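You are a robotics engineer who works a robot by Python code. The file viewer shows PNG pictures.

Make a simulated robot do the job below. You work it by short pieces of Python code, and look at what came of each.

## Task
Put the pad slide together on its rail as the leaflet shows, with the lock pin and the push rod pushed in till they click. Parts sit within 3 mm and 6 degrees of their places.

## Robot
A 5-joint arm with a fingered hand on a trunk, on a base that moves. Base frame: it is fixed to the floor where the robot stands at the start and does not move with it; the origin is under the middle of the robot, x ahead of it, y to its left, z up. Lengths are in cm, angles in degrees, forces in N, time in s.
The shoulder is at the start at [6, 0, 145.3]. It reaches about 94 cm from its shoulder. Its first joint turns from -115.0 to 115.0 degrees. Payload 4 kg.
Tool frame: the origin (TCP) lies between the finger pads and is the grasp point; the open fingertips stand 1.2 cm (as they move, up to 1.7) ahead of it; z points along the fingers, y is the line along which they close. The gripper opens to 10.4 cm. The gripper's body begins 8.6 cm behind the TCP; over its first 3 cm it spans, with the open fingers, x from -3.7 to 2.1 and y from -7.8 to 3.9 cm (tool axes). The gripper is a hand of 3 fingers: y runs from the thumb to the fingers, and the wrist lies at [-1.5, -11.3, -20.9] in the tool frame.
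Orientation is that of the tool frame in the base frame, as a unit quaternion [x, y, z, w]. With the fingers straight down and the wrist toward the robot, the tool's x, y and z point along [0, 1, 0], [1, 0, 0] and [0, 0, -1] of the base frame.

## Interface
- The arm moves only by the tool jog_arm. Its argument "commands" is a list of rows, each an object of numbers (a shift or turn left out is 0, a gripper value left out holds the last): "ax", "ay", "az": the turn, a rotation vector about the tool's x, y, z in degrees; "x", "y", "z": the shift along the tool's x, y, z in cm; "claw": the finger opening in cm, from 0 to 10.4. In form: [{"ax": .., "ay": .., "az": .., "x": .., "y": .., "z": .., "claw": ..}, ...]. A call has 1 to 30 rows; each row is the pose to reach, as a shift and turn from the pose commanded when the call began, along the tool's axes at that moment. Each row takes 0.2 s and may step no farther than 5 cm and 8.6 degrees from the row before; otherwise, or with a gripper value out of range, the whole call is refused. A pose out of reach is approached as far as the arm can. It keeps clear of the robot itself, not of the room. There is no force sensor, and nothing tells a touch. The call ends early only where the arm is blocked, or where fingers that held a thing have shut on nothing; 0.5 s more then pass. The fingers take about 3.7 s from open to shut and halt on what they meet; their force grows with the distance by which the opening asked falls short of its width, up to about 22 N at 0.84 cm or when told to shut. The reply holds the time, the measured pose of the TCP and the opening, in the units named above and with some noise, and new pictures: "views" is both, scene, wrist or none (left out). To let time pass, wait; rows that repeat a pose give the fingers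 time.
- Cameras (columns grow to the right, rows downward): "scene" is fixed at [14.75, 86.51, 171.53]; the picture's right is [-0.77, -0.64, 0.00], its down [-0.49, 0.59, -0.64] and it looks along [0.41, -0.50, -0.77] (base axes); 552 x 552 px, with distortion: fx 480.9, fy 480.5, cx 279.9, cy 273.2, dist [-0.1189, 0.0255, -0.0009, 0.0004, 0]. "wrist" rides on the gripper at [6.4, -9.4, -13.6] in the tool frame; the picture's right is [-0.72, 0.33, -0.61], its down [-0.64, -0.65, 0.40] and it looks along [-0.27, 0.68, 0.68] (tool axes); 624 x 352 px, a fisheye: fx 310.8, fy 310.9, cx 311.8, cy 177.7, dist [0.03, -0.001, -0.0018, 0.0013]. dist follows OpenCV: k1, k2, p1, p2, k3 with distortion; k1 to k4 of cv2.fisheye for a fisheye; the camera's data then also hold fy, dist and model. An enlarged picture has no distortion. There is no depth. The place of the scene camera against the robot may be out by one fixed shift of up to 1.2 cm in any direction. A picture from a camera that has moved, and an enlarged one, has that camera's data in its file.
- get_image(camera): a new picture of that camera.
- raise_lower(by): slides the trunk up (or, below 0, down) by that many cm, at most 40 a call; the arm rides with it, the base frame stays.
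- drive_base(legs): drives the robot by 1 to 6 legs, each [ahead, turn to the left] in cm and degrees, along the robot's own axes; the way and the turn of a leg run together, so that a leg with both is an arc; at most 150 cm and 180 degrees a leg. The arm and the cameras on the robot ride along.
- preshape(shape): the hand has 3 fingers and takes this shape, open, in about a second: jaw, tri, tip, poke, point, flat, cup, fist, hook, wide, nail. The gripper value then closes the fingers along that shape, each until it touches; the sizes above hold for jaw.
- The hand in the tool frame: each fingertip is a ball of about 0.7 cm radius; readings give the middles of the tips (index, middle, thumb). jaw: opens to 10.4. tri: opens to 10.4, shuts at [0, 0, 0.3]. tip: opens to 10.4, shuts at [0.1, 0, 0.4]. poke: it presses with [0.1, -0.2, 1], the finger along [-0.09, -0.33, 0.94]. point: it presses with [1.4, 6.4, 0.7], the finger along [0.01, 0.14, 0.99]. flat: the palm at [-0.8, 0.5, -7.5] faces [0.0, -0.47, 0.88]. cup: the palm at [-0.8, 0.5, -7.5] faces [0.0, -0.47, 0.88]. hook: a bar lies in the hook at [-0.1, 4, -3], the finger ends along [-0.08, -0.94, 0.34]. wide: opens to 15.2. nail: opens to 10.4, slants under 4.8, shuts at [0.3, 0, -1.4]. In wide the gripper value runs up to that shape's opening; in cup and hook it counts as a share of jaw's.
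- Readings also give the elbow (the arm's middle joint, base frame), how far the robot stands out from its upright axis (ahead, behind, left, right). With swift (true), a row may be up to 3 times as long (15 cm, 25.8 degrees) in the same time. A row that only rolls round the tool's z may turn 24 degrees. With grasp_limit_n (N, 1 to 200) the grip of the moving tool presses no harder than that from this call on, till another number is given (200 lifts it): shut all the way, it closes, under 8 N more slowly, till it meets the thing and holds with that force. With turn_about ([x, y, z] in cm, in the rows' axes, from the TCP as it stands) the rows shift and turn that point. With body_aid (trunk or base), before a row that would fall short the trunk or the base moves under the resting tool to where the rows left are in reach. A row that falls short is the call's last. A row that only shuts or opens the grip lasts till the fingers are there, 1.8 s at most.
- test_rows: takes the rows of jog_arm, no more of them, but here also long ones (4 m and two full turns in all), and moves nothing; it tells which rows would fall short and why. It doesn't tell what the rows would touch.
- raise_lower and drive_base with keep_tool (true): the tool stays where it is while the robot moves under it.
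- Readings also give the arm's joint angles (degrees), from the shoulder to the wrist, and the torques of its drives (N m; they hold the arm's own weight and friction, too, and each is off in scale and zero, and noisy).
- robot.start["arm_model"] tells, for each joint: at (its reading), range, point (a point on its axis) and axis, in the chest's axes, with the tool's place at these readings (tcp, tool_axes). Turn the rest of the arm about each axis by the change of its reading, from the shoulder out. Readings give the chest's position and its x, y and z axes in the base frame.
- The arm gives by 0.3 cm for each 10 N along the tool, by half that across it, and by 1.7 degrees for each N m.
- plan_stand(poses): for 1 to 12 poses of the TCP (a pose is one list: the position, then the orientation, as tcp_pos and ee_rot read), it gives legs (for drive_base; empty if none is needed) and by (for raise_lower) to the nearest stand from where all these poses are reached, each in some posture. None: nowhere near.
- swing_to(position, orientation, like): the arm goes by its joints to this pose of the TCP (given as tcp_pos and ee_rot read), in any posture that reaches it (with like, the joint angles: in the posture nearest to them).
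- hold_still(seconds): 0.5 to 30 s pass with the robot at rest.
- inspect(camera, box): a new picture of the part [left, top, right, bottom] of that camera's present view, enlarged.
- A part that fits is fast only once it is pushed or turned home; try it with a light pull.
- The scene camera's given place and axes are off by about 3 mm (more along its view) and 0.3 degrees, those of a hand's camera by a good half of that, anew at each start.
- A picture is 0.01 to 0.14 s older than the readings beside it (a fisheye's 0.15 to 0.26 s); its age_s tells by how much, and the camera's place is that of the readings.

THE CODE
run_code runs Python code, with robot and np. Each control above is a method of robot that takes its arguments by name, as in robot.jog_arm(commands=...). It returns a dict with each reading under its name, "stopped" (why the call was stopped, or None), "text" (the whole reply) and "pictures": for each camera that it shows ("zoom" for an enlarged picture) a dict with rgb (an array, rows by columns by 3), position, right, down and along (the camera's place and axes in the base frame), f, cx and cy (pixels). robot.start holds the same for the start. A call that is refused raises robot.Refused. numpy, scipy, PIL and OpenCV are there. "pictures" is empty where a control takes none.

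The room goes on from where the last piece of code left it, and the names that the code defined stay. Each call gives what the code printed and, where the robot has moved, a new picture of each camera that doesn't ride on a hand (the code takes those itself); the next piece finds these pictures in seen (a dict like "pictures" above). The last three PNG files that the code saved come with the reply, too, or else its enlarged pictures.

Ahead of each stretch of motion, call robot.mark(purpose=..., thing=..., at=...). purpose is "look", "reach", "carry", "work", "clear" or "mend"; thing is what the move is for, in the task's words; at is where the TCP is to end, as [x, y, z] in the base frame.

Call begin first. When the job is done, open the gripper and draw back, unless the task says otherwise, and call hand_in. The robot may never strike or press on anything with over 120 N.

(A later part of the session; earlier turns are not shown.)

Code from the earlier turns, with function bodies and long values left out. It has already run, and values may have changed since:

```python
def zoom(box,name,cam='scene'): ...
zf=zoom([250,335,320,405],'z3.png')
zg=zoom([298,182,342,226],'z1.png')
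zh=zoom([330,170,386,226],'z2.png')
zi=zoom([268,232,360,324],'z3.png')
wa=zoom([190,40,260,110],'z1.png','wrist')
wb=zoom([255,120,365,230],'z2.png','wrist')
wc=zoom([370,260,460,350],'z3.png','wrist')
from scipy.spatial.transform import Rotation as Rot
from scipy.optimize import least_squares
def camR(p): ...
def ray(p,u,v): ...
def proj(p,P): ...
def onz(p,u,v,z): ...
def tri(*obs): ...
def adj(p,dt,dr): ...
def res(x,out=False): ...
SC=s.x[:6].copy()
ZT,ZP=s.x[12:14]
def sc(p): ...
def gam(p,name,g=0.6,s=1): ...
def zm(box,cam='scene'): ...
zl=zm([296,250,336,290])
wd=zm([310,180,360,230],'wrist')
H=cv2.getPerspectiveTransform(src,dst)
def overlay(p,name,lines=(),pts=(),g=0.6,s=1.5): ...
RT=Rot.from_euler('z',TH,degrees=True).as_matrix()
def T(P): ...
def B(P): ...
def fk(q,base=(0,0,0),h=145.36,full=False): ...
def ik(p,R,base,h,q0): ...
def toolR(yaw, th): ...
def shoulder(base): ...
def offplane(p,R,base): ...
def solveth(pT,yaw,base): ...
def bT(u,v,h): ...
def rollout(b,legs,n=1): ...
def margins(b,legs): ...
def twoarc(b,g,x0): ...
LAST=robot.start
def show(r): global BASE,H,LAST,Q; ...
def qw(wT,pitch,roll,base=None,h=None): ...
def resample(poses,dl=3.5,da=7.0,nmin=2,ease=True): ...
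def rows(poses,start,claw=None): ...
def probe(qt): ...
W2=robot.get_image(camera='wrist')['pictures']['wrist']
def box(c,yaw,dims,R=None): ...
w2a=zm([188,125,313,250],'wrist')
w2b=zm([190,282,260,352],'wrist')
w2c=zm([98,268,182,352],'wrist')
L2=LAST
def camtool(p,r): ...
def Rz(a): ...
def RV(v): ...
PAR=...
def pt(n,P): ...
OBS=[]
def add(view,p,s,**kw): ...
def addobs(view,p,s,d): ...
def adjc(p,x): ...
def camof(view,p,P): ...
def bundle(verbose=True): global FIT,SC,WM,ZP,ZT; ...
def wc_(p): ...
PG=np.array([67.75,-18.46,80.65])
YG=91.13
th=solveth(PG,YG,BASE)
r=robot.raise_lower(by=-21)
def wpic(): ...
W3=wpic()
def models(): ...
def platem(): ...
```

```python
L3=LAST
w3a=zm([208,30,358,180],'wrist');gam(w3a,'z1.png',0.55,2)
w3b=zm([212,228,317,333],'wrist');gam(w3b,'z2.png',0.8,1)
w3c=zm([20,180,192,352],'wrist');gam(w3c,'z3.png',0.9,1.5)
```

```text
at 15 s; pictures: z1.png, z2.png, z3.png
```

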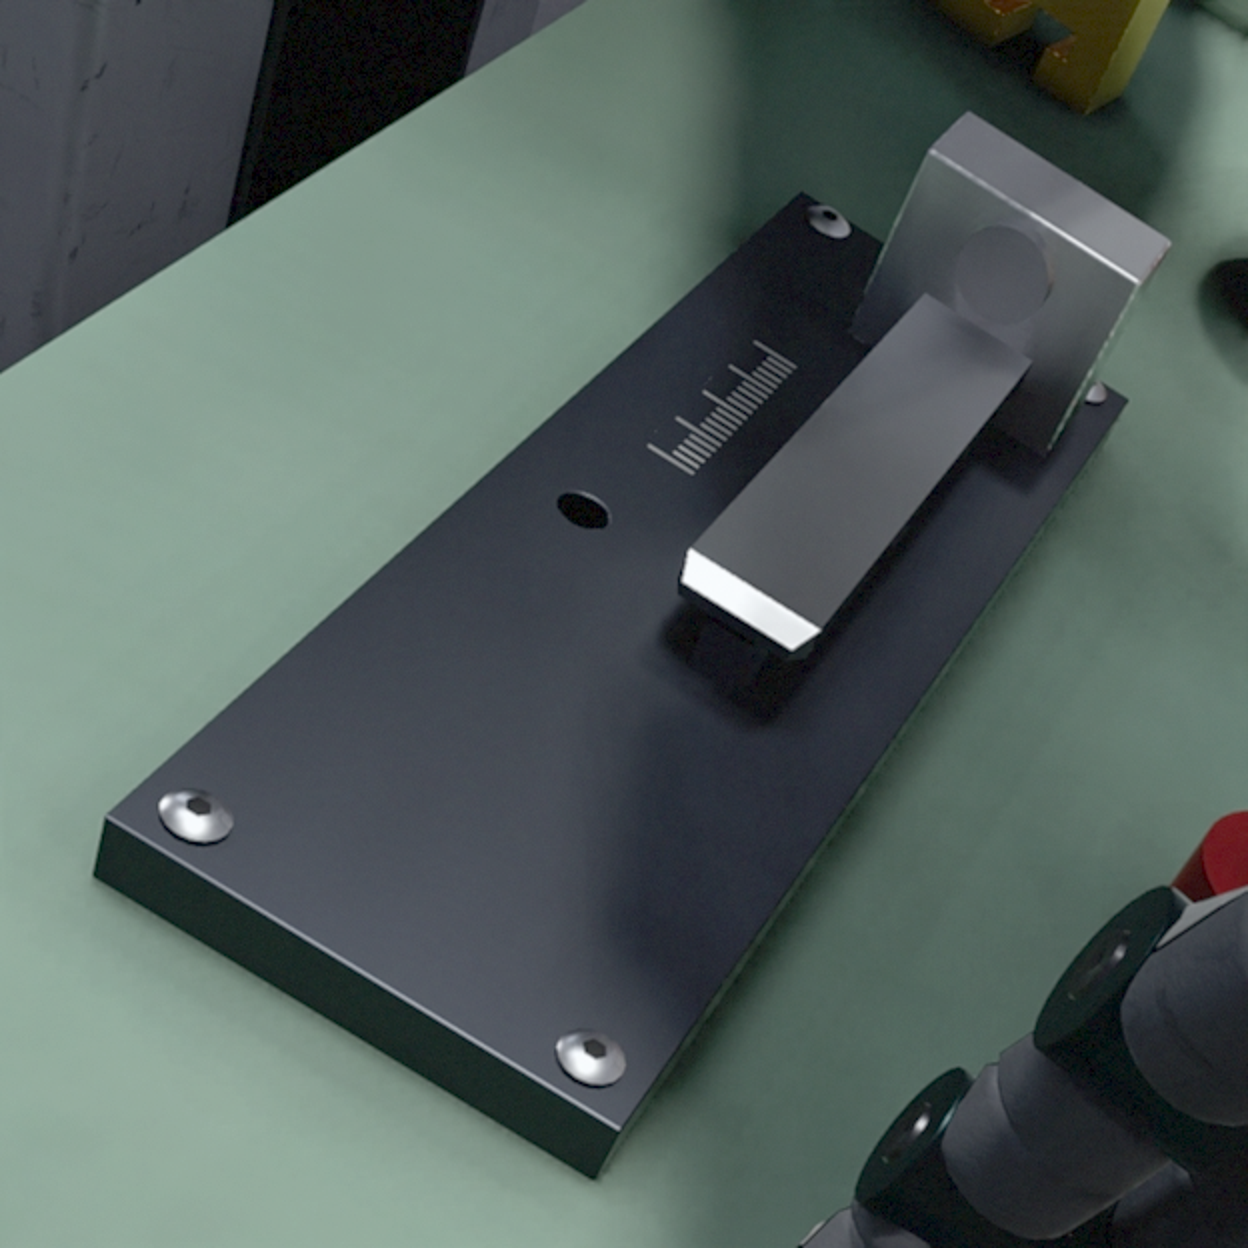

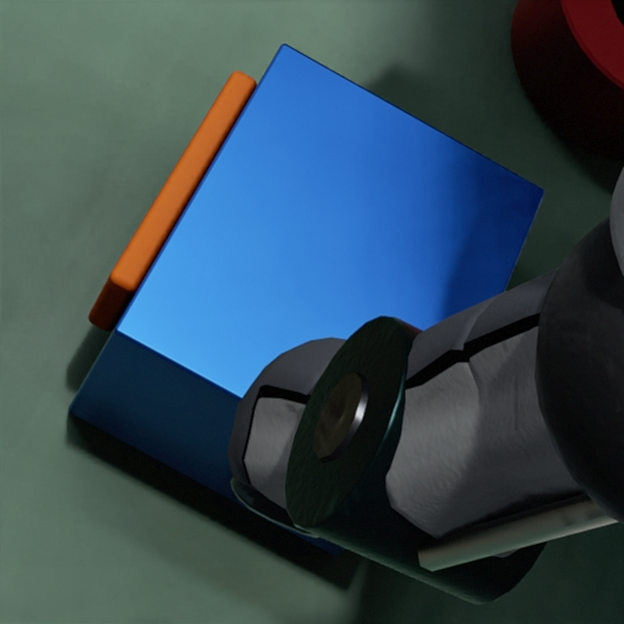

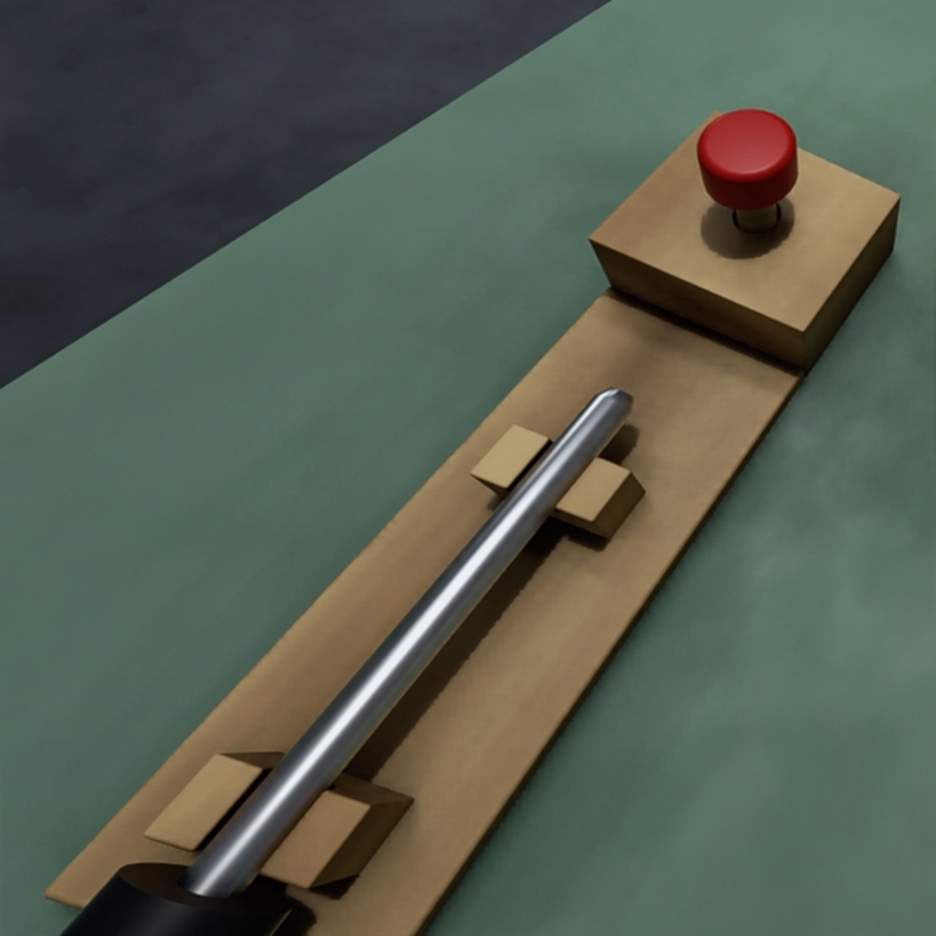

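```python
addobs('v3',w3a,2,{'p_nb':(107,816),'p_fb':(621,1129),'p_nf':(803,192),'p_ff':(1128,400),'p_nb0':(94,875),'p_fb0':(595,1179),'p_hole':(584,510),'p_rn':(691,549),'p_rf':(820,630),'p_s1':(756,341),'p_s2':(649,444),'y_+-b':(1087,112)})
addobs('v3',w3b,1,{'b_-+t':(283,43),'b_++t':(544,189),'b_--t':(116,329),'b_--b':(68,412)})
addobs('v3',w3c,1.5,{'w_-+t':(717,111),'w_++t':(900,196),'w_+-t':(804,332),'w_--t':(589,239)})
bundle()
CT=[camtool(wa,robot.start),camtool(w2a,L2),camtool(w3a,L3)]
def est(add=True):
    p=wpic()
    if add:CT.append(camtool(p,LAST))
    t=np.mean([c[0] for c in CT],0);Rc=Rot.from_matrix([c[1] for c in CT]).mean().as_matrix()
    R=camR(p)@Rc.T;return (p['position']-R@t,R),p
CUR,_=est(False);print(T(CUR[0]))
def seg(a,b,n=10):
    rv=Rot.from_matrix(a[1].T@b[1]).as_rotvec();return [(a[0]+(b[0]-a[0])*s,a[1]@Rot.from_rotvec(rv*s).as_matrix()) for s in np.linspace(0,1,n+1)]
def go(ps,claw=None,start=None,**kw):
    global CUR,WP
    r=robot.jog_arm(commands=rows(ps,CUR if start is None else start,claw),**kw);show(r)
    ex=[l for l in r['text'].split('\n') if l.split(':')[0] not in robot.start]
    if ex:print(ex)
    CUR,WP=est();print('  estT',T(CUR[0]),'y',T(CUR[1][:,1]),'z',T(CUR[1][:,2]));return r
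YG=90+FIT['bl'][2];PG=np.r_[FIT['bl'][:2]+[0.1,0],ZT+2.7];th=solveth(PG,YG,BASE);RG=toolR(YG,th);print(PG,th)
ps=resample(seg(CUR,(B(PG+[0,0,3.5]),RG))+seg((B(PG+[0,0,3.5]),RG),(B(PG),RG)),1.4)
r=go(ps);overlay(wc_(WP),'z1.png',models(),g=0.7,s=2)
```

```text
sc [-0.352 -0.243 -0.938 -0.182 -0.153 -0.567] +- [0.208 0.18  0.315 0.079 0.083 0.129]
wm [ 0.139  0.064 -0.045  0.046  0.237 -0.108] +- [0.137 0.143 0.161 0.072 0.084 0.102]
pl [60.759  5.158 -0.398 78.027] +- [0.066 0.07  0.136 0.196]
pd [ 1.164  2.968  4.984 13.478 11.491  3.41   1.587  1.188  1.621] +- [0.013 0.014 0.017 0.035 0.032 0.015 0.014 0.008 0.014]
an [ 2.3   9.55 11.85  3.9 ] +- [0.2 0.2 0.2 0.2]
scl [3.409 7.396 2.572] +- [0.015 0.027 0.017]
bl [ 67.545 -18.457   1.086] +- [0.095 0.107 0.149]
bd [4.344 4.55  3.859] +- [0.013 0.014 0.018]
ye [55.618 33.908 -8.943] +- [0.082 0.073 0.153]
yd [6.85  2.329 3.864 1.174] +- [0.021 0.013 0.018 0.016]
wo [ 57.687 -20.054   5.8     4.938   3.941   3.308] +- [0.1   0.112 0.175 0.017 0.015 0.019]
v0 [ 0.012 -0.009 -0.015  0.056  0.044  0.02 ] +- [0.038 0.038 0.038 0.048 0.048 0.044]
v2 [-0.04  -0.016 -0.001 -0.033  0.015  0.029] +- [0.034 0.034 0.033 0.044 0.044 0.044]
v3 [ 0.035  0.028  0.016 -0.019 -0.037 -0.059] +- [0.034 0.034 0.033 0.044 0.046 0.045]
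cost 75.91507799381068 [0.9, 1.1, 0.6, 1.3, 1.2, 1.1, 0.9, 2.2, 2.3, 1.3, 1.9, 1.2, 1.7, 1.5, 0.6]
[ 67.548 -18.033  87.515]
[ 67.645 -18.457  80.727] 16.235542196648606
t 17.2 stop None | tcpT [ 67.68  -18.336  80.69 ] fkT [ 67.794 -18.45   80.615] open 6.65 | baseT [ 45.895  29.519 124.36 ] 0.42 [36.63, 40.03, 15.4]
  q [  68.8   91.3   38.    90.6 -153.9] tau [  0.   -22.52  -5.44   0.81   0.11] tips [[0.61, 4.09, 0.38], [-1.03, 4.03, 0.42], [0.01, -4.18, 0.3]] yT [-0.021  1.    -0.001] zT [-0.284 -0.007 -0.959]
["joints allow a turn about the tool's z of: [0.0, 0.0]"]
  estT [ 67.618 -18.38   80.69 ] y [-0.02   1.    -0.001] z [-0.283 -0.007 -0.959]
at 17 s; pictures: scene, z1.png
```

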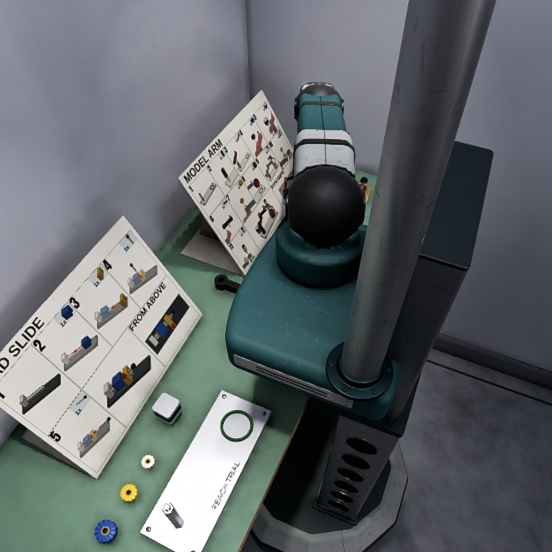

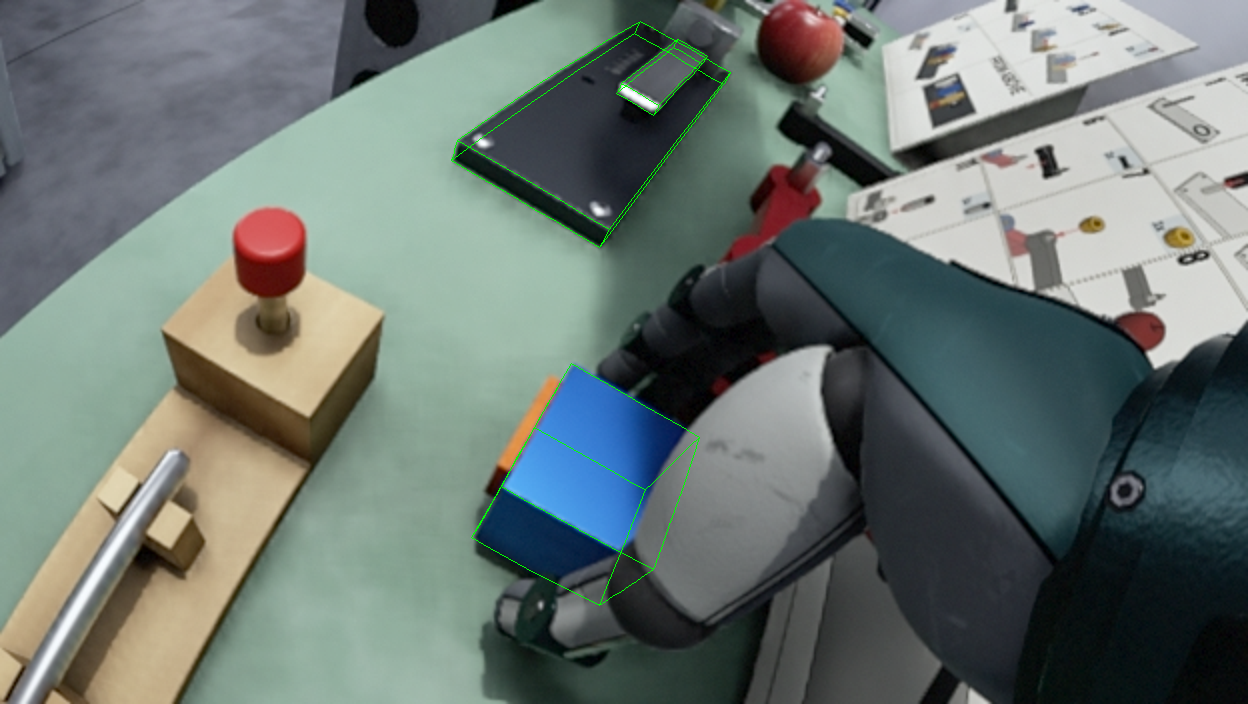

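```python
w4a=zm([220,0,375,135],'wrist');w4c=zm([70,95,205,240],'wrist');w4b=zm([228,175,358,305],'wrist');C4=CUR
r=go([CUR,CUR],claw=0,grasp_limit_n=10)
w5b=zm([228,175,358,305],'wrist')
overlay(wc_(WP),'z1.png',models(),g=0.7,s=2);gam(w4b,'z2.png',.7);gam(w5b,'z3.png',.7)
```

```text
t 18.9 stop None | tcpT [ 67.697 -18.351  80.69 ] fkT [ 67.803 -18.453  80.615] open 4.05 | baseT [ 45.905  29.517 124.36 ] 0.42 [36.63, 40.03, 15.4]
  q [  68.8   91.3   38.    90.6 -153.9] tau [  0.18 -22.6   -4.93   0.79   0.08] tips [[0.59, 2.73, 0.32], [-1.11, 2.78, 0.42], [-0.02, -2.89, 0.33]] yT [-0.021  1.    -0.001] zT [-0.284 -0.007 -0.959]
["joints allow a turn about the tool's z of: [0.0, 0.0]"]
  estT [ 67.651 -18.376  80.695] y [-0.02   1.    -0.001] z [-0.284 -0.007 -0.959]
at 19 s; pictures: scene, z1.png, z2.png, z3.png
```

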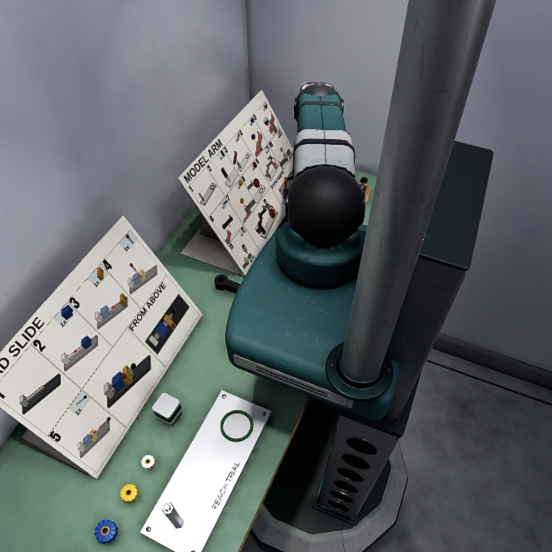

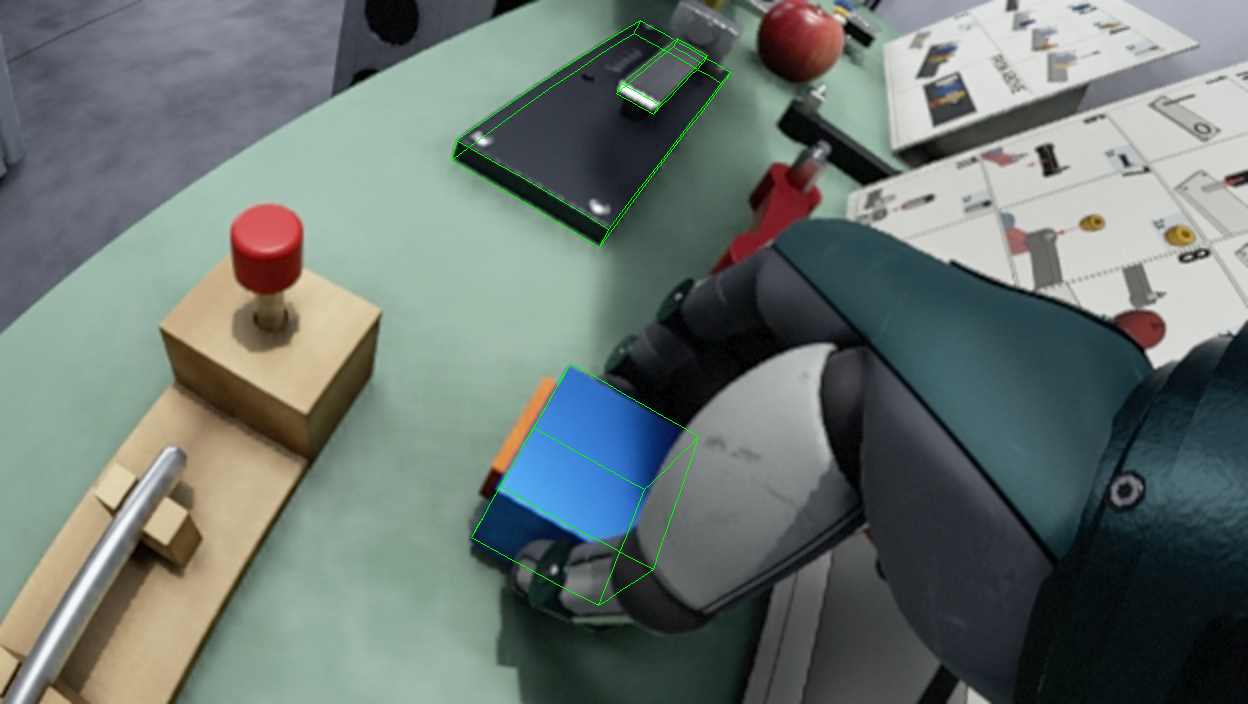

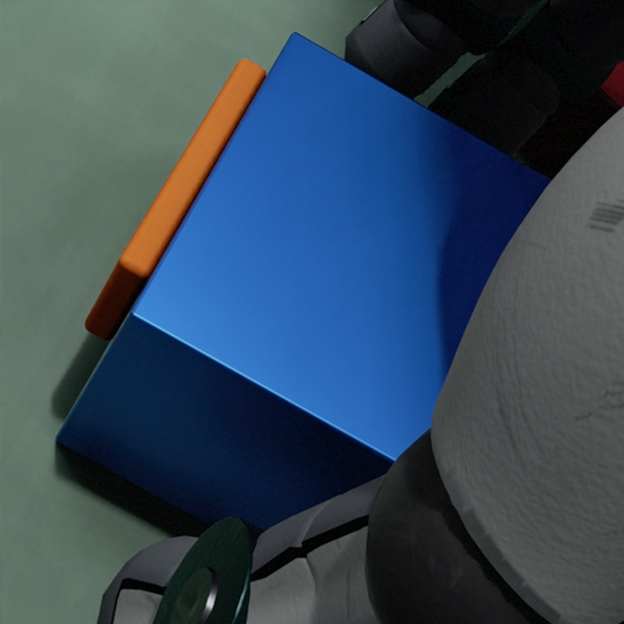

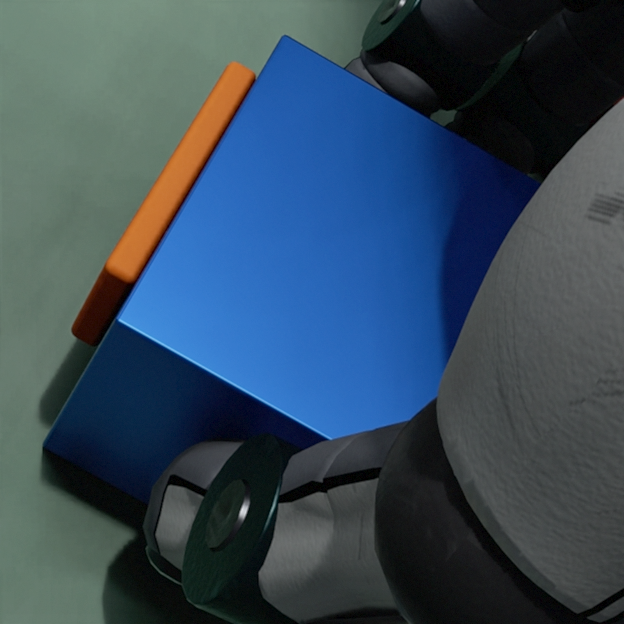

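```python
from scipy.ndimage import map_coordinates,gaussian_filter
def edgepts(p,segs,srch=12,n=14,thr=.012):
    im=gaussian_filter((p['rgb']/255.)**.6,(1,1,0));out=[]
    for k,(a,b) in enumerate(segs):
        ss=np.linspace(0,1,n);uv=proj(p,[a+(b-a)*s for s in ss]);d=uv[-1]-uv[0];nn=np.array([-d[1],d[0]])/np.linalg.norm(d);t=np.arange(-srch,srch+.1,.25)
        for s,c in zip(ss,uv):
            q=c+t[:,None]*nn
            if q.min()<1 or q[:,0].max()>im.shape[1]-2 or q[:,1].max()>im.shape[0]-2:continue
            v=np.array([map_coordinates(im[...,ch],[q[:,1],q[:,0]],order=1) for ch in range(3)]);g=np.linalg.norm(v[:,4:]-v[:,:-4],axis=0);i=g.argmax()
            if g[i]>thr and 0<i<len(g)-1:out.append((k,s,q[i+2],nn))
    return out
def edgefit(views,pose,sig=(.3,.3,.3,3,3,3),its=(14,6,3),name=None):
    # views: list of (pic, segments in object frame); pose (p,R) in base frame; x in object axes
    x=np.zeros(6);P=lambda x:(pose[0]+pose[1]@x[:3],pose[1]@RV(x[3:]))
    for sr in its:
        p_,R_=P(x);E=[edgepts(p,[(p_+R_@np.array(a,float),p_+R_@np.array(b,float)) for a,b in sg],sr) for p,sg in views]
        Ls=[np.array([np.array(sg[k][0])*(1-s)+np.array(sg[k][1])*s for k,s,_,_ in e]) for (p,sg),e in zip(views,E)]
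        def f(x):
            p_,R_=P(x);r=[((proj(p,p_+L@R_.T)-[a[2] for a in e])*[a[3] for a in e]).sum(1) for (p,sg),e,L in zip(views,E,Ls)]
            r=np.concatenate(r);r=np.sign(r)*np.sqrt(np.log1p(r**2))
            return np.r_[r/1.5,x/np.array(sig)]
        s=least_squares(f,x);x=s.x
    print('  edgefit',x,'sd',np.sqrt(np.diag(np.linalg.inv(s.jac.T@s.jac))),'med',np.median(np.abs(s.fun[:-6]*1.5)).round(2),len(s.fun)-6)
    p_,R_=P(x)
    if name:
        for nm,(p,sg) in zip(name,views):overlay(p,nm,[p_+np.array(a,float)@R_.T for a in sg],s=1.5)
    return p_,R_
def sub(a,b,s0=.06,s1=.94):
    a=np.array(a,float);b=np.array(b,float);return (a+(b-a)*s0,a+(b-a)*s1)
# blue frame: x lateral (away from thumb), y forward (pad), z up, origin bottom centre
bl_,bw,bh=FIT['bd'];a_,b_=bw/2,bl_/2
BSEG=[sub([-a_,b_,bh],[a_,b_,bh]),sub([a_,b_,bh],[a_,-b_,bh],.06,.8),sub([-a_,b_,bh],[-a_,-b_,bh],.06,.65),sub([-a_,b_,bh],[-a_,b_,0],.25,.94),sub([-a_,b_,0],[-a_,-b_,0],.03,.3)]
pb0=(B([*FIT['bl'][:2],ZT]),RT@Rz(90+FIT['bl'][2]))
edgefit([(wc_(w4b),BSEG)],pb0)
pb=edgefit([(wc_(w5b),BSEG)],pb0)
def rel(a,b):return a[1].T@(b[0]-a[0]),a[1].T@b[1]
def comp(a,b):return a[0]+a[1]@b[0],a[1]@b[1]
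def inv(a):return -a[1].T@a[0],a[1].T
def desc(p):return T(p[0]),np.degrees(Rot.from_matrix(RT.T@p[1]).as_rotvec())
HB=rel(CUR,pb);C5=CUR
robot.mark(purpose='carry',thing='blue pad carriage',at=[float(a) for a in B([60.75,0,81.9])])
r=robot.raise_lower(by=19.5);show(r);CUR,WP=est()
w6b=zm([228,175,358,305],'wrist')
pb=edgefit([(wc_(w6b),BSEG)],comp(CUR,HB),name=['z1.png']);HB=rel(CUR,pb);print(desc(pb),HB)
gam(w4a,'z2.png',.5,2);gam(w4c,'z3.png',.8,1.5)
```

```text
edgefit [-0.057 -0.042  0.078  0.321  0.297 -0.161] sd [0.014 0.017 0.021 0.273 0.099 0.206] med 0.24 69
  edgefit [-0.232  0.018  0.146  0.123  0.235 -0.337] sd [0.013 0.017 0.022 0.265 0.098 0.193] med 0.24 69
t 21.0 stop the held thing left the tool; the commanded pose is now the measured one | tcpT [ 67.731 -18.568  92.72 ] fkT [ 67.778 -18.562  92.448] open 2.47 | baseT [ 45.883  29.398 135.58 ] 0.42 [36.63, 40.03, 15.4]
  q [  68.8   90.    39.6   90.3 -153.9] tau [ -0.28 -22.64  -5.51   0.76   0.  ] tips [[0.68, 1.21, 0.24], [-1.07, 1.74, 0.19], [0.08, -1.07, 0.02]] yT [-0.021  1.    -0.001] zT [-0.284 -0.007 -0.959]
  edgefit [-0.027  0.002 -0.104  0.807  1.997 -1.706] sd [0.058 0.3   0.06  2.27  0.453 1.711] med 0.14 8
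(array([ 67.585, -18.815,  90.081]), array([-1.081,  2.451, 89.058])) (array([-0.621, -0.335,  2.554]), array([[-0.046,  0.963,  0.267],
       [ 0.999,  0.037,  0.037],
       [ 0.026,  0.268, -0.963]]))
at 22 s; pictures: scene, z1.png, z2.png, z3.png
```

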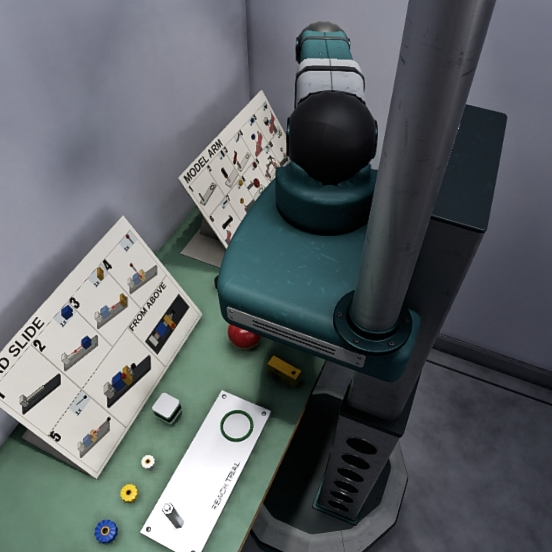

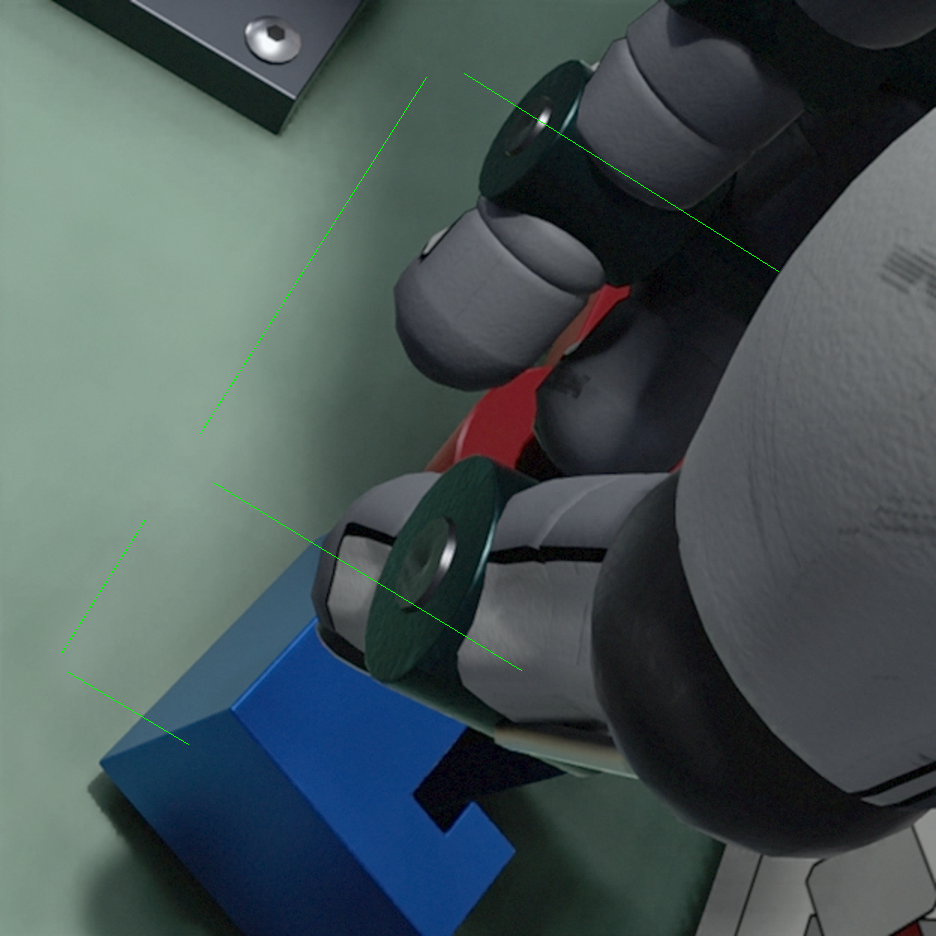

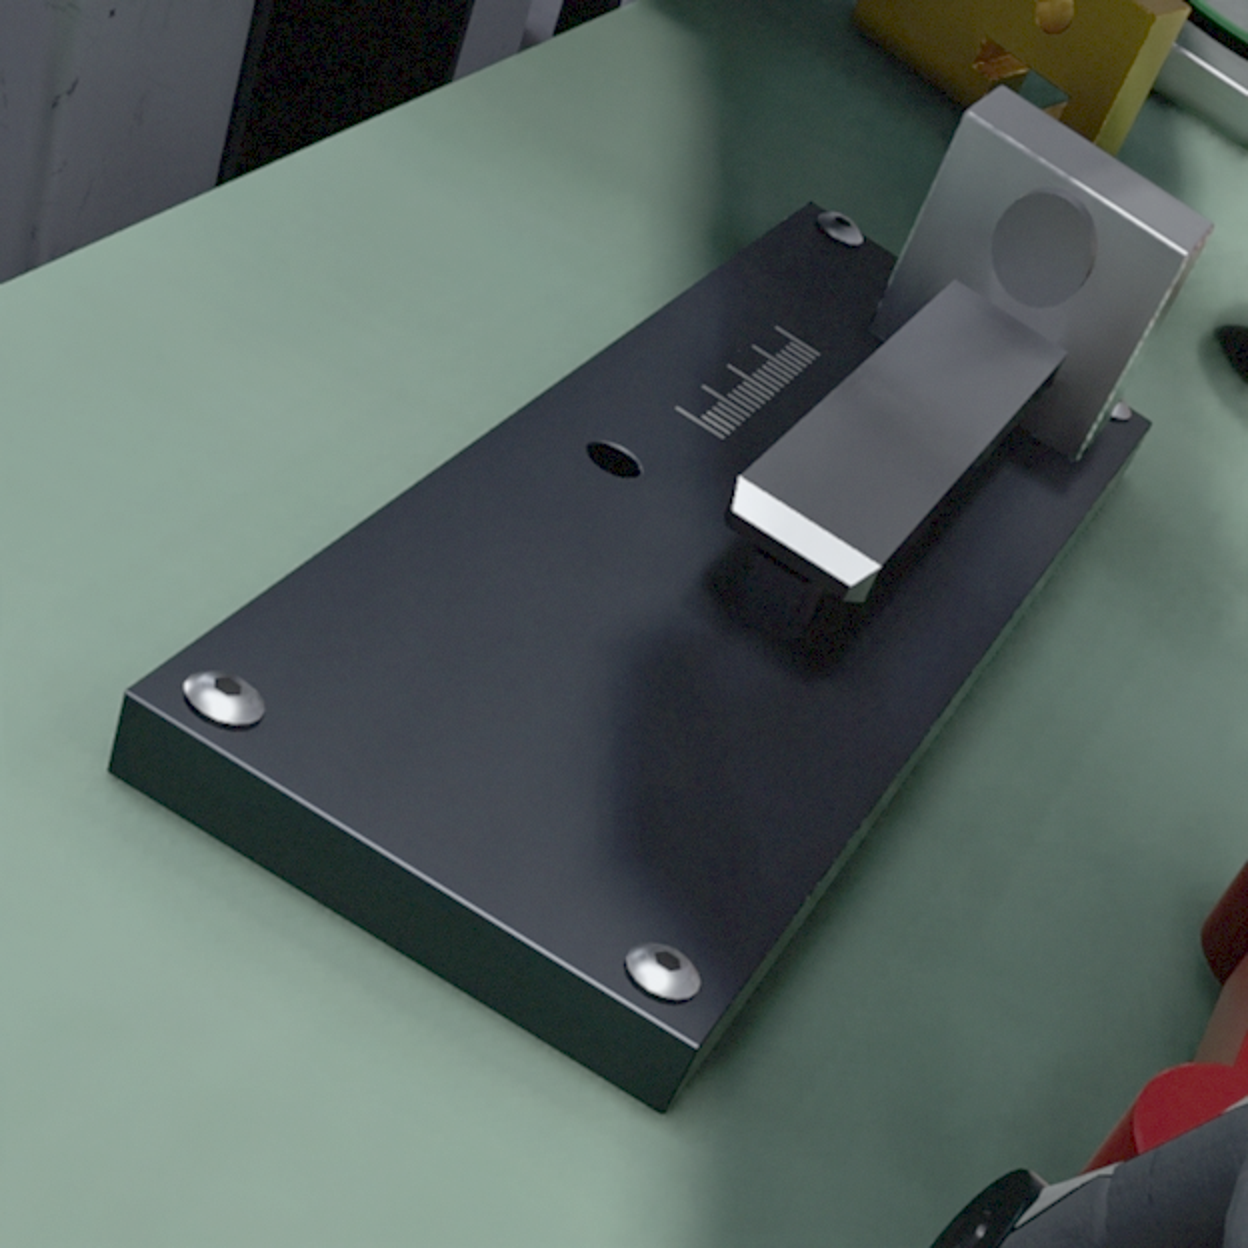

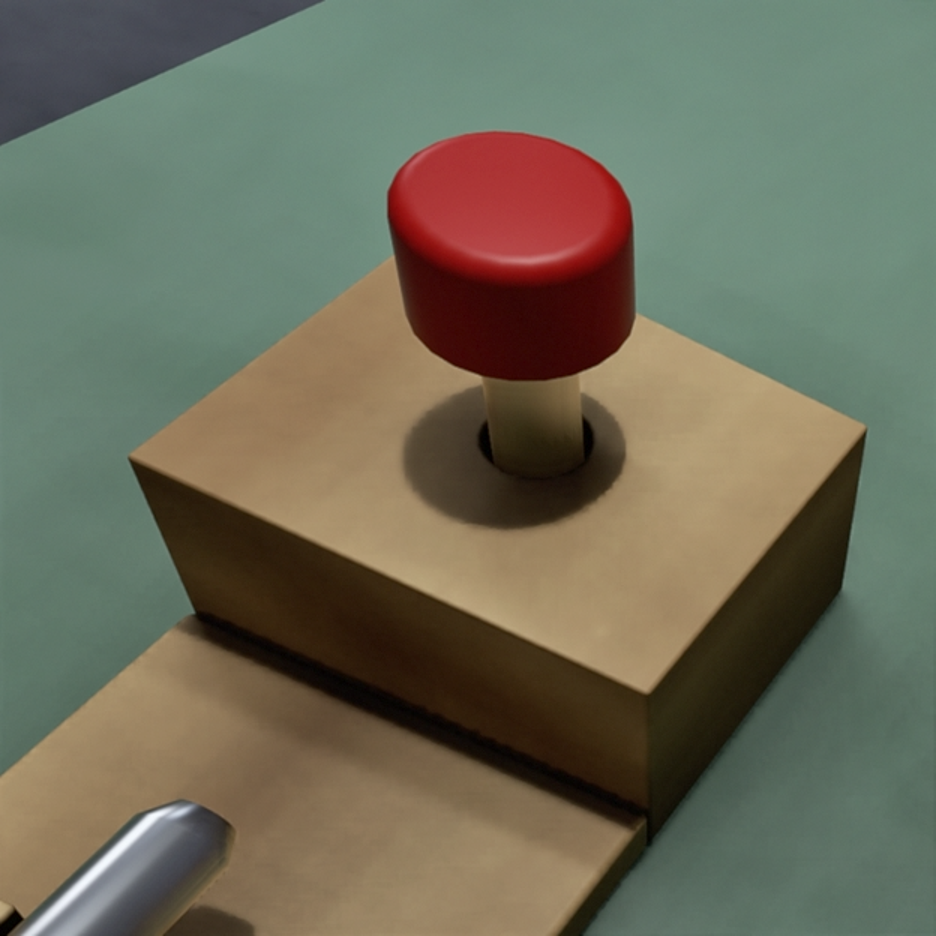

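```python
print(LAST['text'])
CUR,WP=est(False);print(desc(CUR));overlay(wc_(WP),'z1.png',models(),g=0.7,s=2)
w7=zm([225,232,345,352],'wrist');gam(w7,'z2.png',.6,1.5)
gam(zm([270,165,390,285]),'z3.png',.8,1)
```

```text
time: 21.0
tcp_pos: [70.23, -0.16, 92.72]
ee_rot: [-0.141, 0.98, -0.021, -0.142]
opening: 2.47
shape: jaw
fingertips: [[0.68, 1.21, 0.24], [-1.07, 1.74, 0.19], [0.08, -1.07, 0.02]]
joint angles: [68.8, 90.0, 0.0, 39.6, 0.0, 90.3, -153.9]
joint torques: [-0.28, -22.64, -0.76, -5.51, 0.04, 0.76, 0.0]
elbow: [62.29, 14.98, 131.85]
trunk travel left (down, up): [-87.1, 11.9]
robot x, y, heading: [36.63, 40.03, 15.4]
stands out: [34.6, 28.6, 32.6, 65.9]
chest position: [36.57, 40.4, 135.58]
chest axes: [[0.9631, 0.2693, -0.0006], [-0.2693, 0.9631, 0.0008], [0.0008, -0.0007, 1.0]]
stopped: the held thing left the tool; the commanded pose is now the measured one
(array([ 67.693, -18.449,  92.706]), array([   1.691, -163.555,    0.381]))
at 22 s; pictures: z1.png, z2.png, z3.png
```

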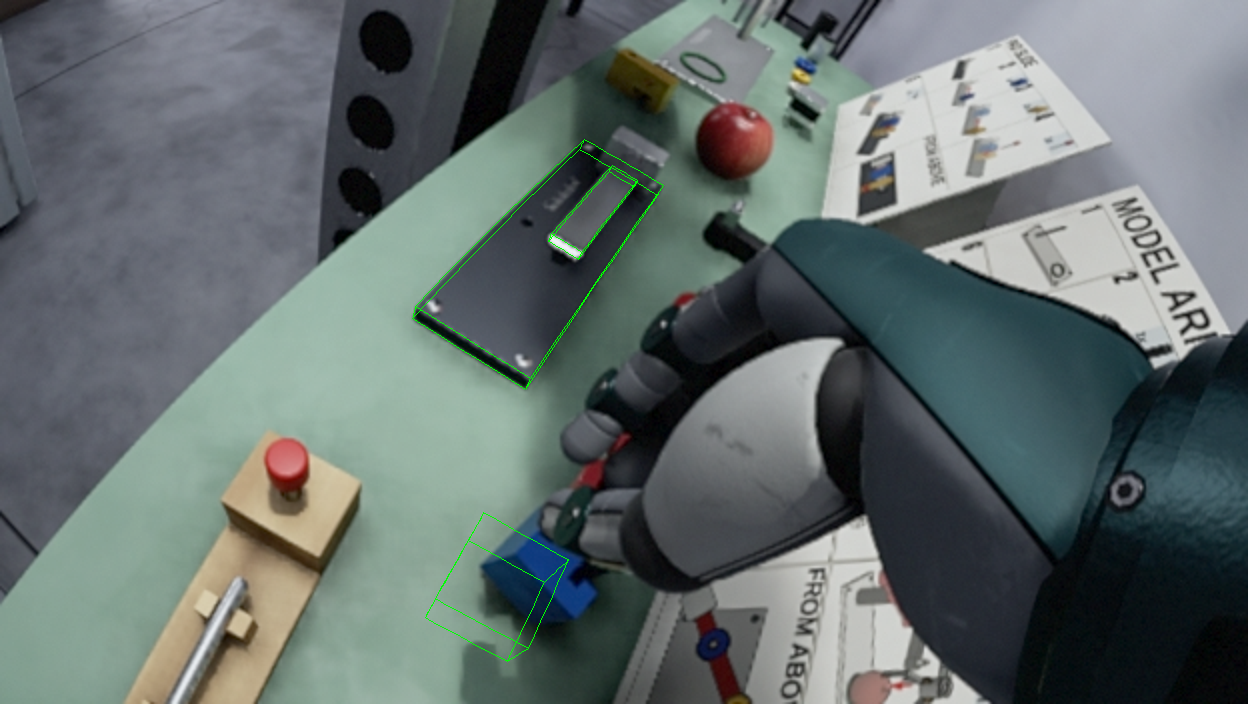

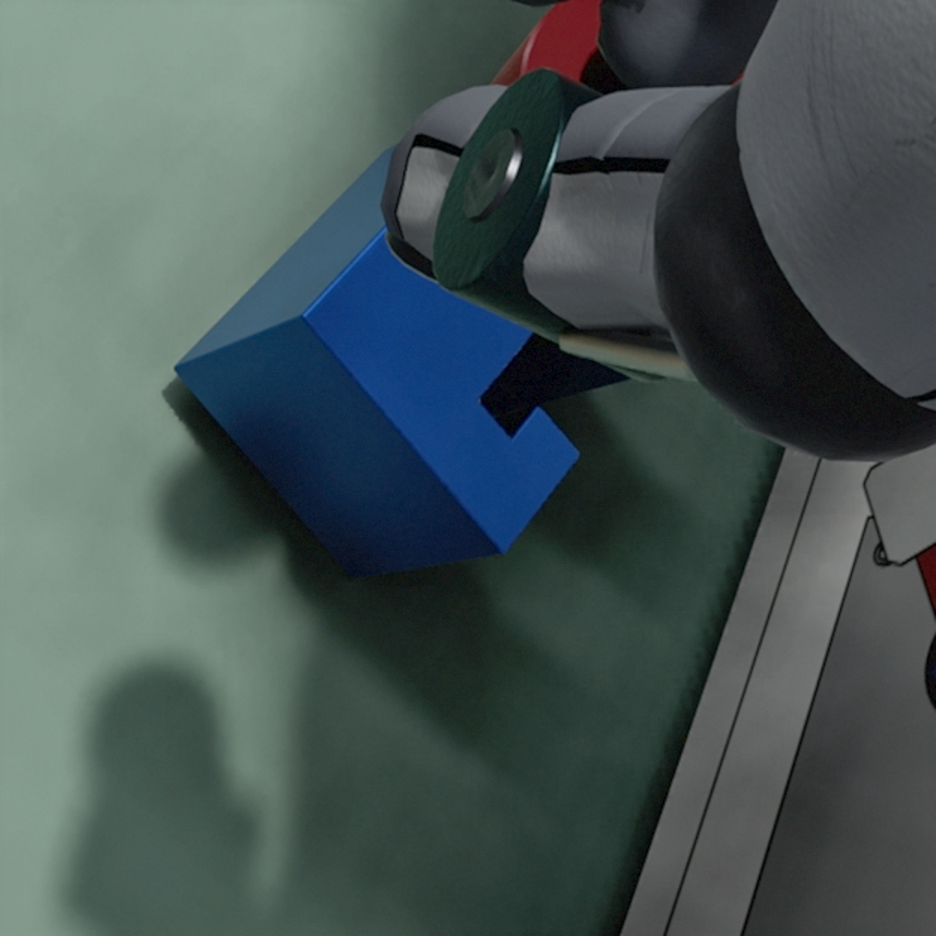

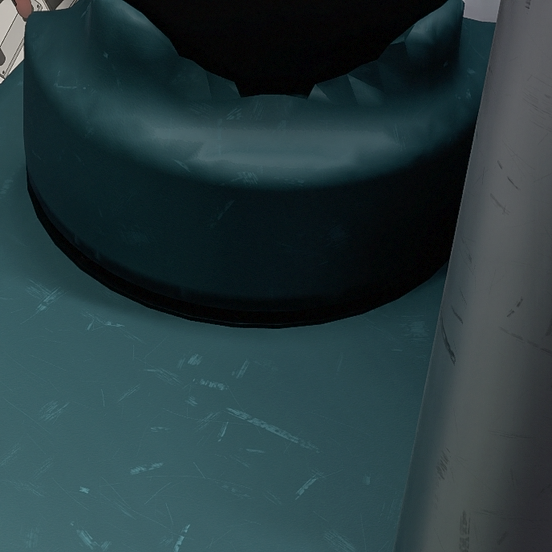

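```python
p7=wc_(w7)
def lying(x):
    # x: u,v,yaw(of bottom normal),z of front face
    R=Rz(x[2])@np.array([[0,1,0],[0,0,-1],[-1,0,0]],float).T
    c=np.array([x[0],x[1],x[3]+b_]);return B(c-R@[0,0,bh/2]),RT@R
Lp=np.array([[-a_,-b_,bh],[-a_,b_,bh],[-a_,-b_,0],[-a_,b_,0]]);uv=(np.array([[302,316],[175,369],[503,553],[353,577]])+.5)/1.5-.5
s=least_squares(lambda x:(proj(p7,lying(x)[0]+Lp@lying(x)[1].T)-uv).ravel(),[69,-17,-17,78.45]);print(s.x,s.fun);LY=s.x
def ball(c,r,p):
    d=c-p['position'];d/=np.linalg.norm(d);e1=np.cross(d,[0,0,1.]);e1/=np.linalg.norm(e1);e2=np.cross(d,e1);t=np.linspace(0,2*np.pi,30)
    return c+r*(np.outer(np.cos(t),e1)+np.outer(np.sin(t),e2))
for nm,p,C,tp in(('z1.png',w4b,C4,[[0.61,4.09,0.38],[-1.03,4.03,0.42],[0.01,-4.18,0.3]]),('z2.png',w5b,C5,[[0.59,2.73,0.32],[-1.11,2.78,0.42],[-0.02,-2.89,0.33]]),('z3.png',w6b,CUR,LAST['fingertips'])):
    overlay(wc_(p),nm,[ball(C[0]+C[1]@np.array(t_),.75,wc_(p)) for t_ in tp],g=.5,s=1.5)
```

```text
[ 69.628 -15.625 -19.861  77.604] [-16.293 -15.017  18.274  16.689 -15.929 -16.585  17.9    18.788]
at 22 s; pictures: z1.png, z2.png, z3.png
```

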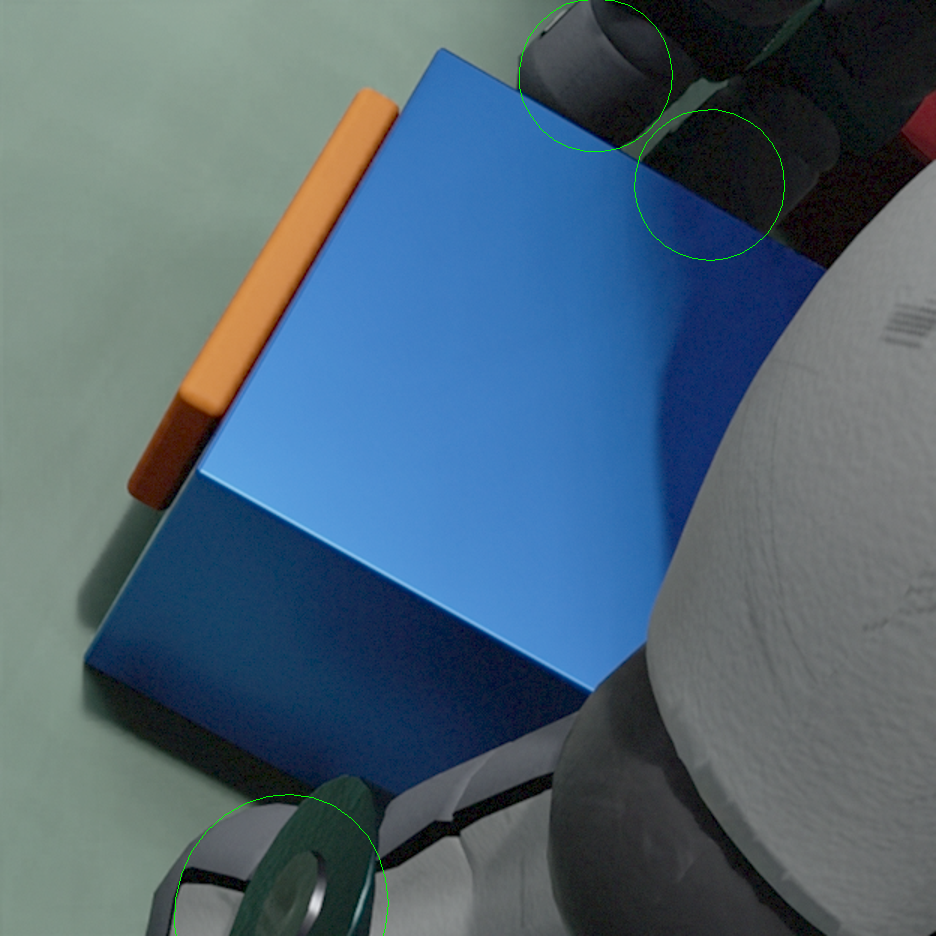

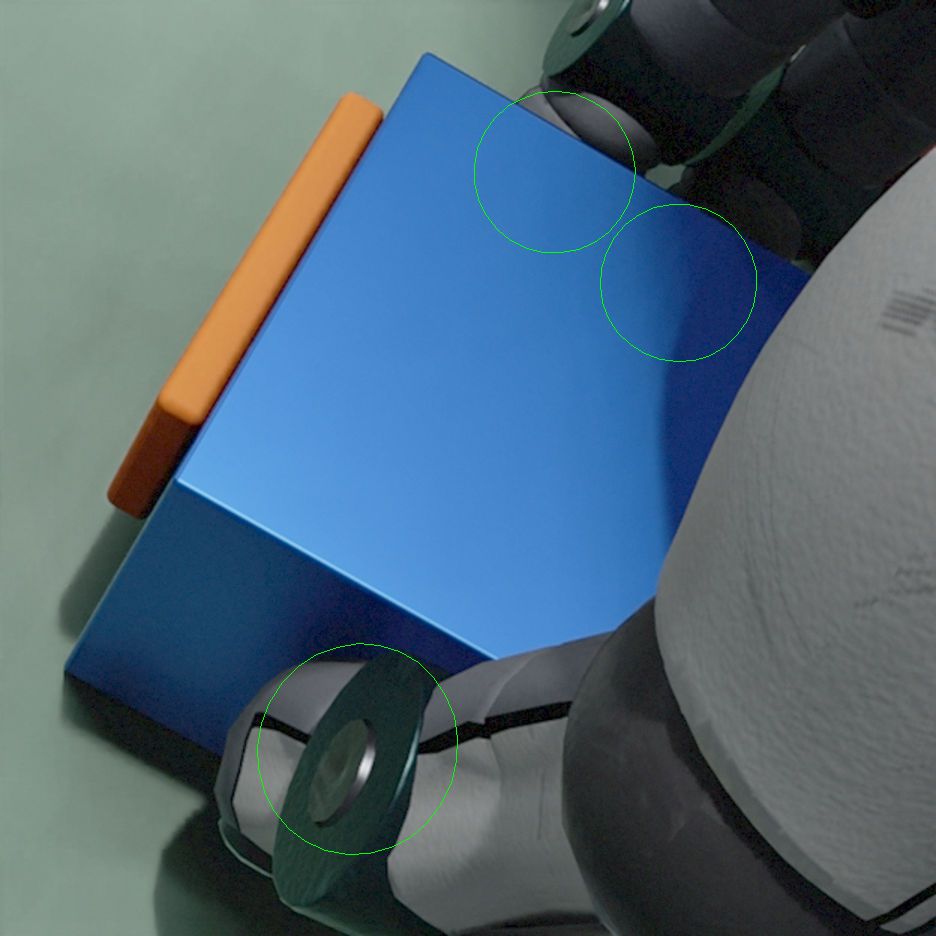

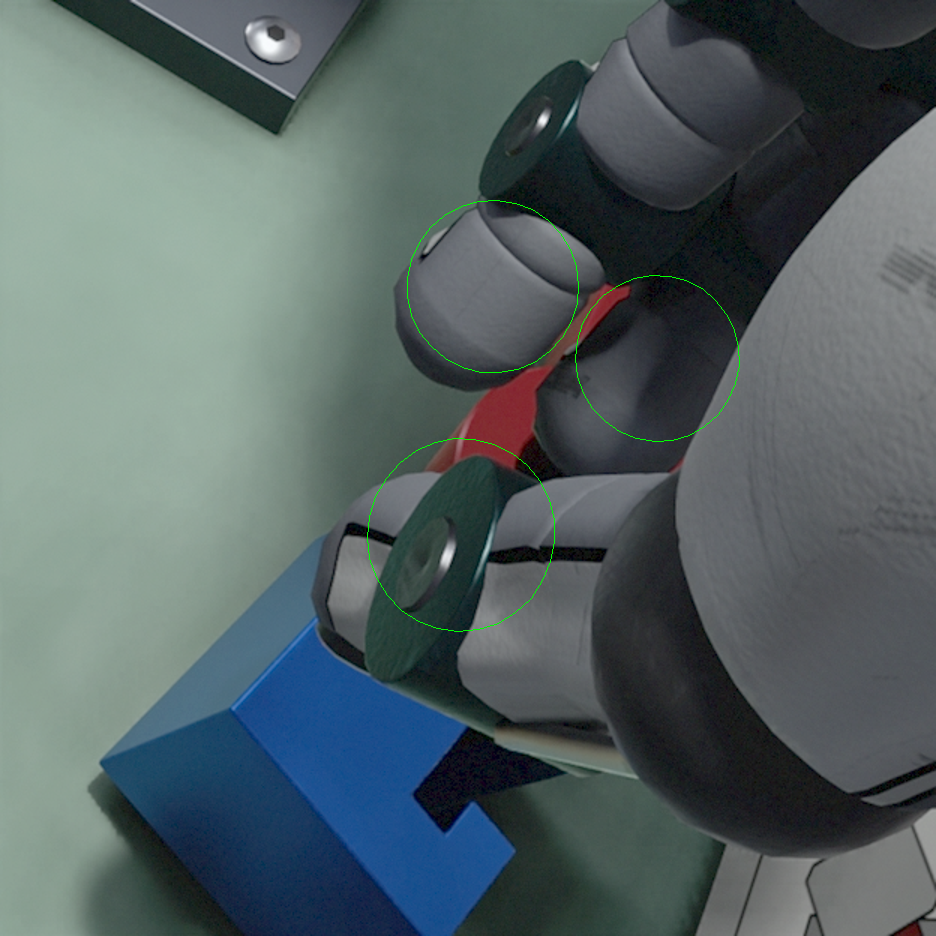

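```python
def pnp(p,L,uv,pose):
    P=lambda x:(pose[0]+pose[1]@x[:3],pose[1]@RV(x[3:]))
    s=least_squares(lambda x:(proj(p,P(x)[0]+np.array(L)@P(x)[1].T)-uv).ravel(),np.zeros(6));print('pnp res',s.fun);return P(s.x)
pl_=pnp(p7,Lp,uv,lying(LY))
LS=[sub([-a_,-b_,bh],[-a_,b_,bh]),sub([-a_,-b_,bh],[-a_,-b_,0]),sub([-a_,-b_,0],[-a_,b_,0]),sub([-a_,b_,0],[-a_,b_,bh]),sub([-a_,b_,bh],[a_,b_,bh],.05,.8),sub([-a_,-b_,bh],[a_,-b_,bh],.03,.25),sub([-a_,-b_,0],[a_,-b_,0],.03,.28)]
pl_=edgefit([(p7,LS)],pl_,name=['z1.png'])
print('L',T(pl_[1][:,0]),'f',T(pl_[1][:,1]),'t',T(pl_[1][:,2]))
for sx in(-1,1):
  for sy in(-1,1):
    for z in(0,bh):print(sx,sy,z,T(pl_[0]+pl_[1]@[sx*a_,sy*b_,z]))
# pad size from the earlier picture
pb4=edgefit([(wc_(w4b),BSEG)],pb0)
def onplane(p,u,v,pose,ax,val):
    o,d=ray(p,u,v);o=pose[1].T@(o-pose[0]);d=pose[1].T@d;return o+d*(val-o[ax])/d[ax]
print([onplane(wc_(w4b),u,v,pb4,0,-1.7) for u,v in((119,261),(145,279),(85,325),(108,340))])
print('red ring',[T(onz(wc_(W3),u/2,v/2,ZT+1.4)) for u,v in((656,450),)],T(onz(wc_(W2),263,290,ZT+1.4)))
```

```text
pnp res [ 0.132  0.322 -0.195 -0.408 -0.155 -0.298  0.22   0.38 ]
  edgefit [-0.052 -0.046  0.026  0.858  0.13   0.35 ] sd [0.022 0.058 0.014 0.151 0.209 0.169] med 0.27 98
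L [ 0.258  0.966 -0.007] f [-0.225  0.053 -0.973] t [-0.94   0.253  0.231]
-1 -1 0 [ 71.028 -18.653  82.212]
-1 -1 3.858967374553333 [ 67.402 -17.678  83.103]
-1 1 0 [ 70.051 -18.424  77.985]
-1 1 3.858967374553333 [ 66.425 -17.449  78.876]
1 -1 0 [ 72.202 -14.257  82.179]
1 -1 3.858967374553333 [ 68.576 -13.282  83.07 ]
1 1 0 [ 71.225 -14.028  77.953]
1 1 3.858967374553333 [ 67.599 -13.053  78.844]
  edgefit [-0.057 -0.042  0.078  0.321  0.297 -0.161] sd [0.014 0.017 0.021 0.273 0.099 0.206] med 0.24 69
[array([-1.7  ,  2.546,  3.658]), array([-1.7  ,  2.2  ,  3.596]), array([-1.7  ,  2.525,  1.952]), array([-1.7  ,  2.2  ,  1.905])]
red ring [array([70.658, -9.935, 79.427])] [ 70.211 -10.6    79.427]
at 22 s; pictures: z1.png
```

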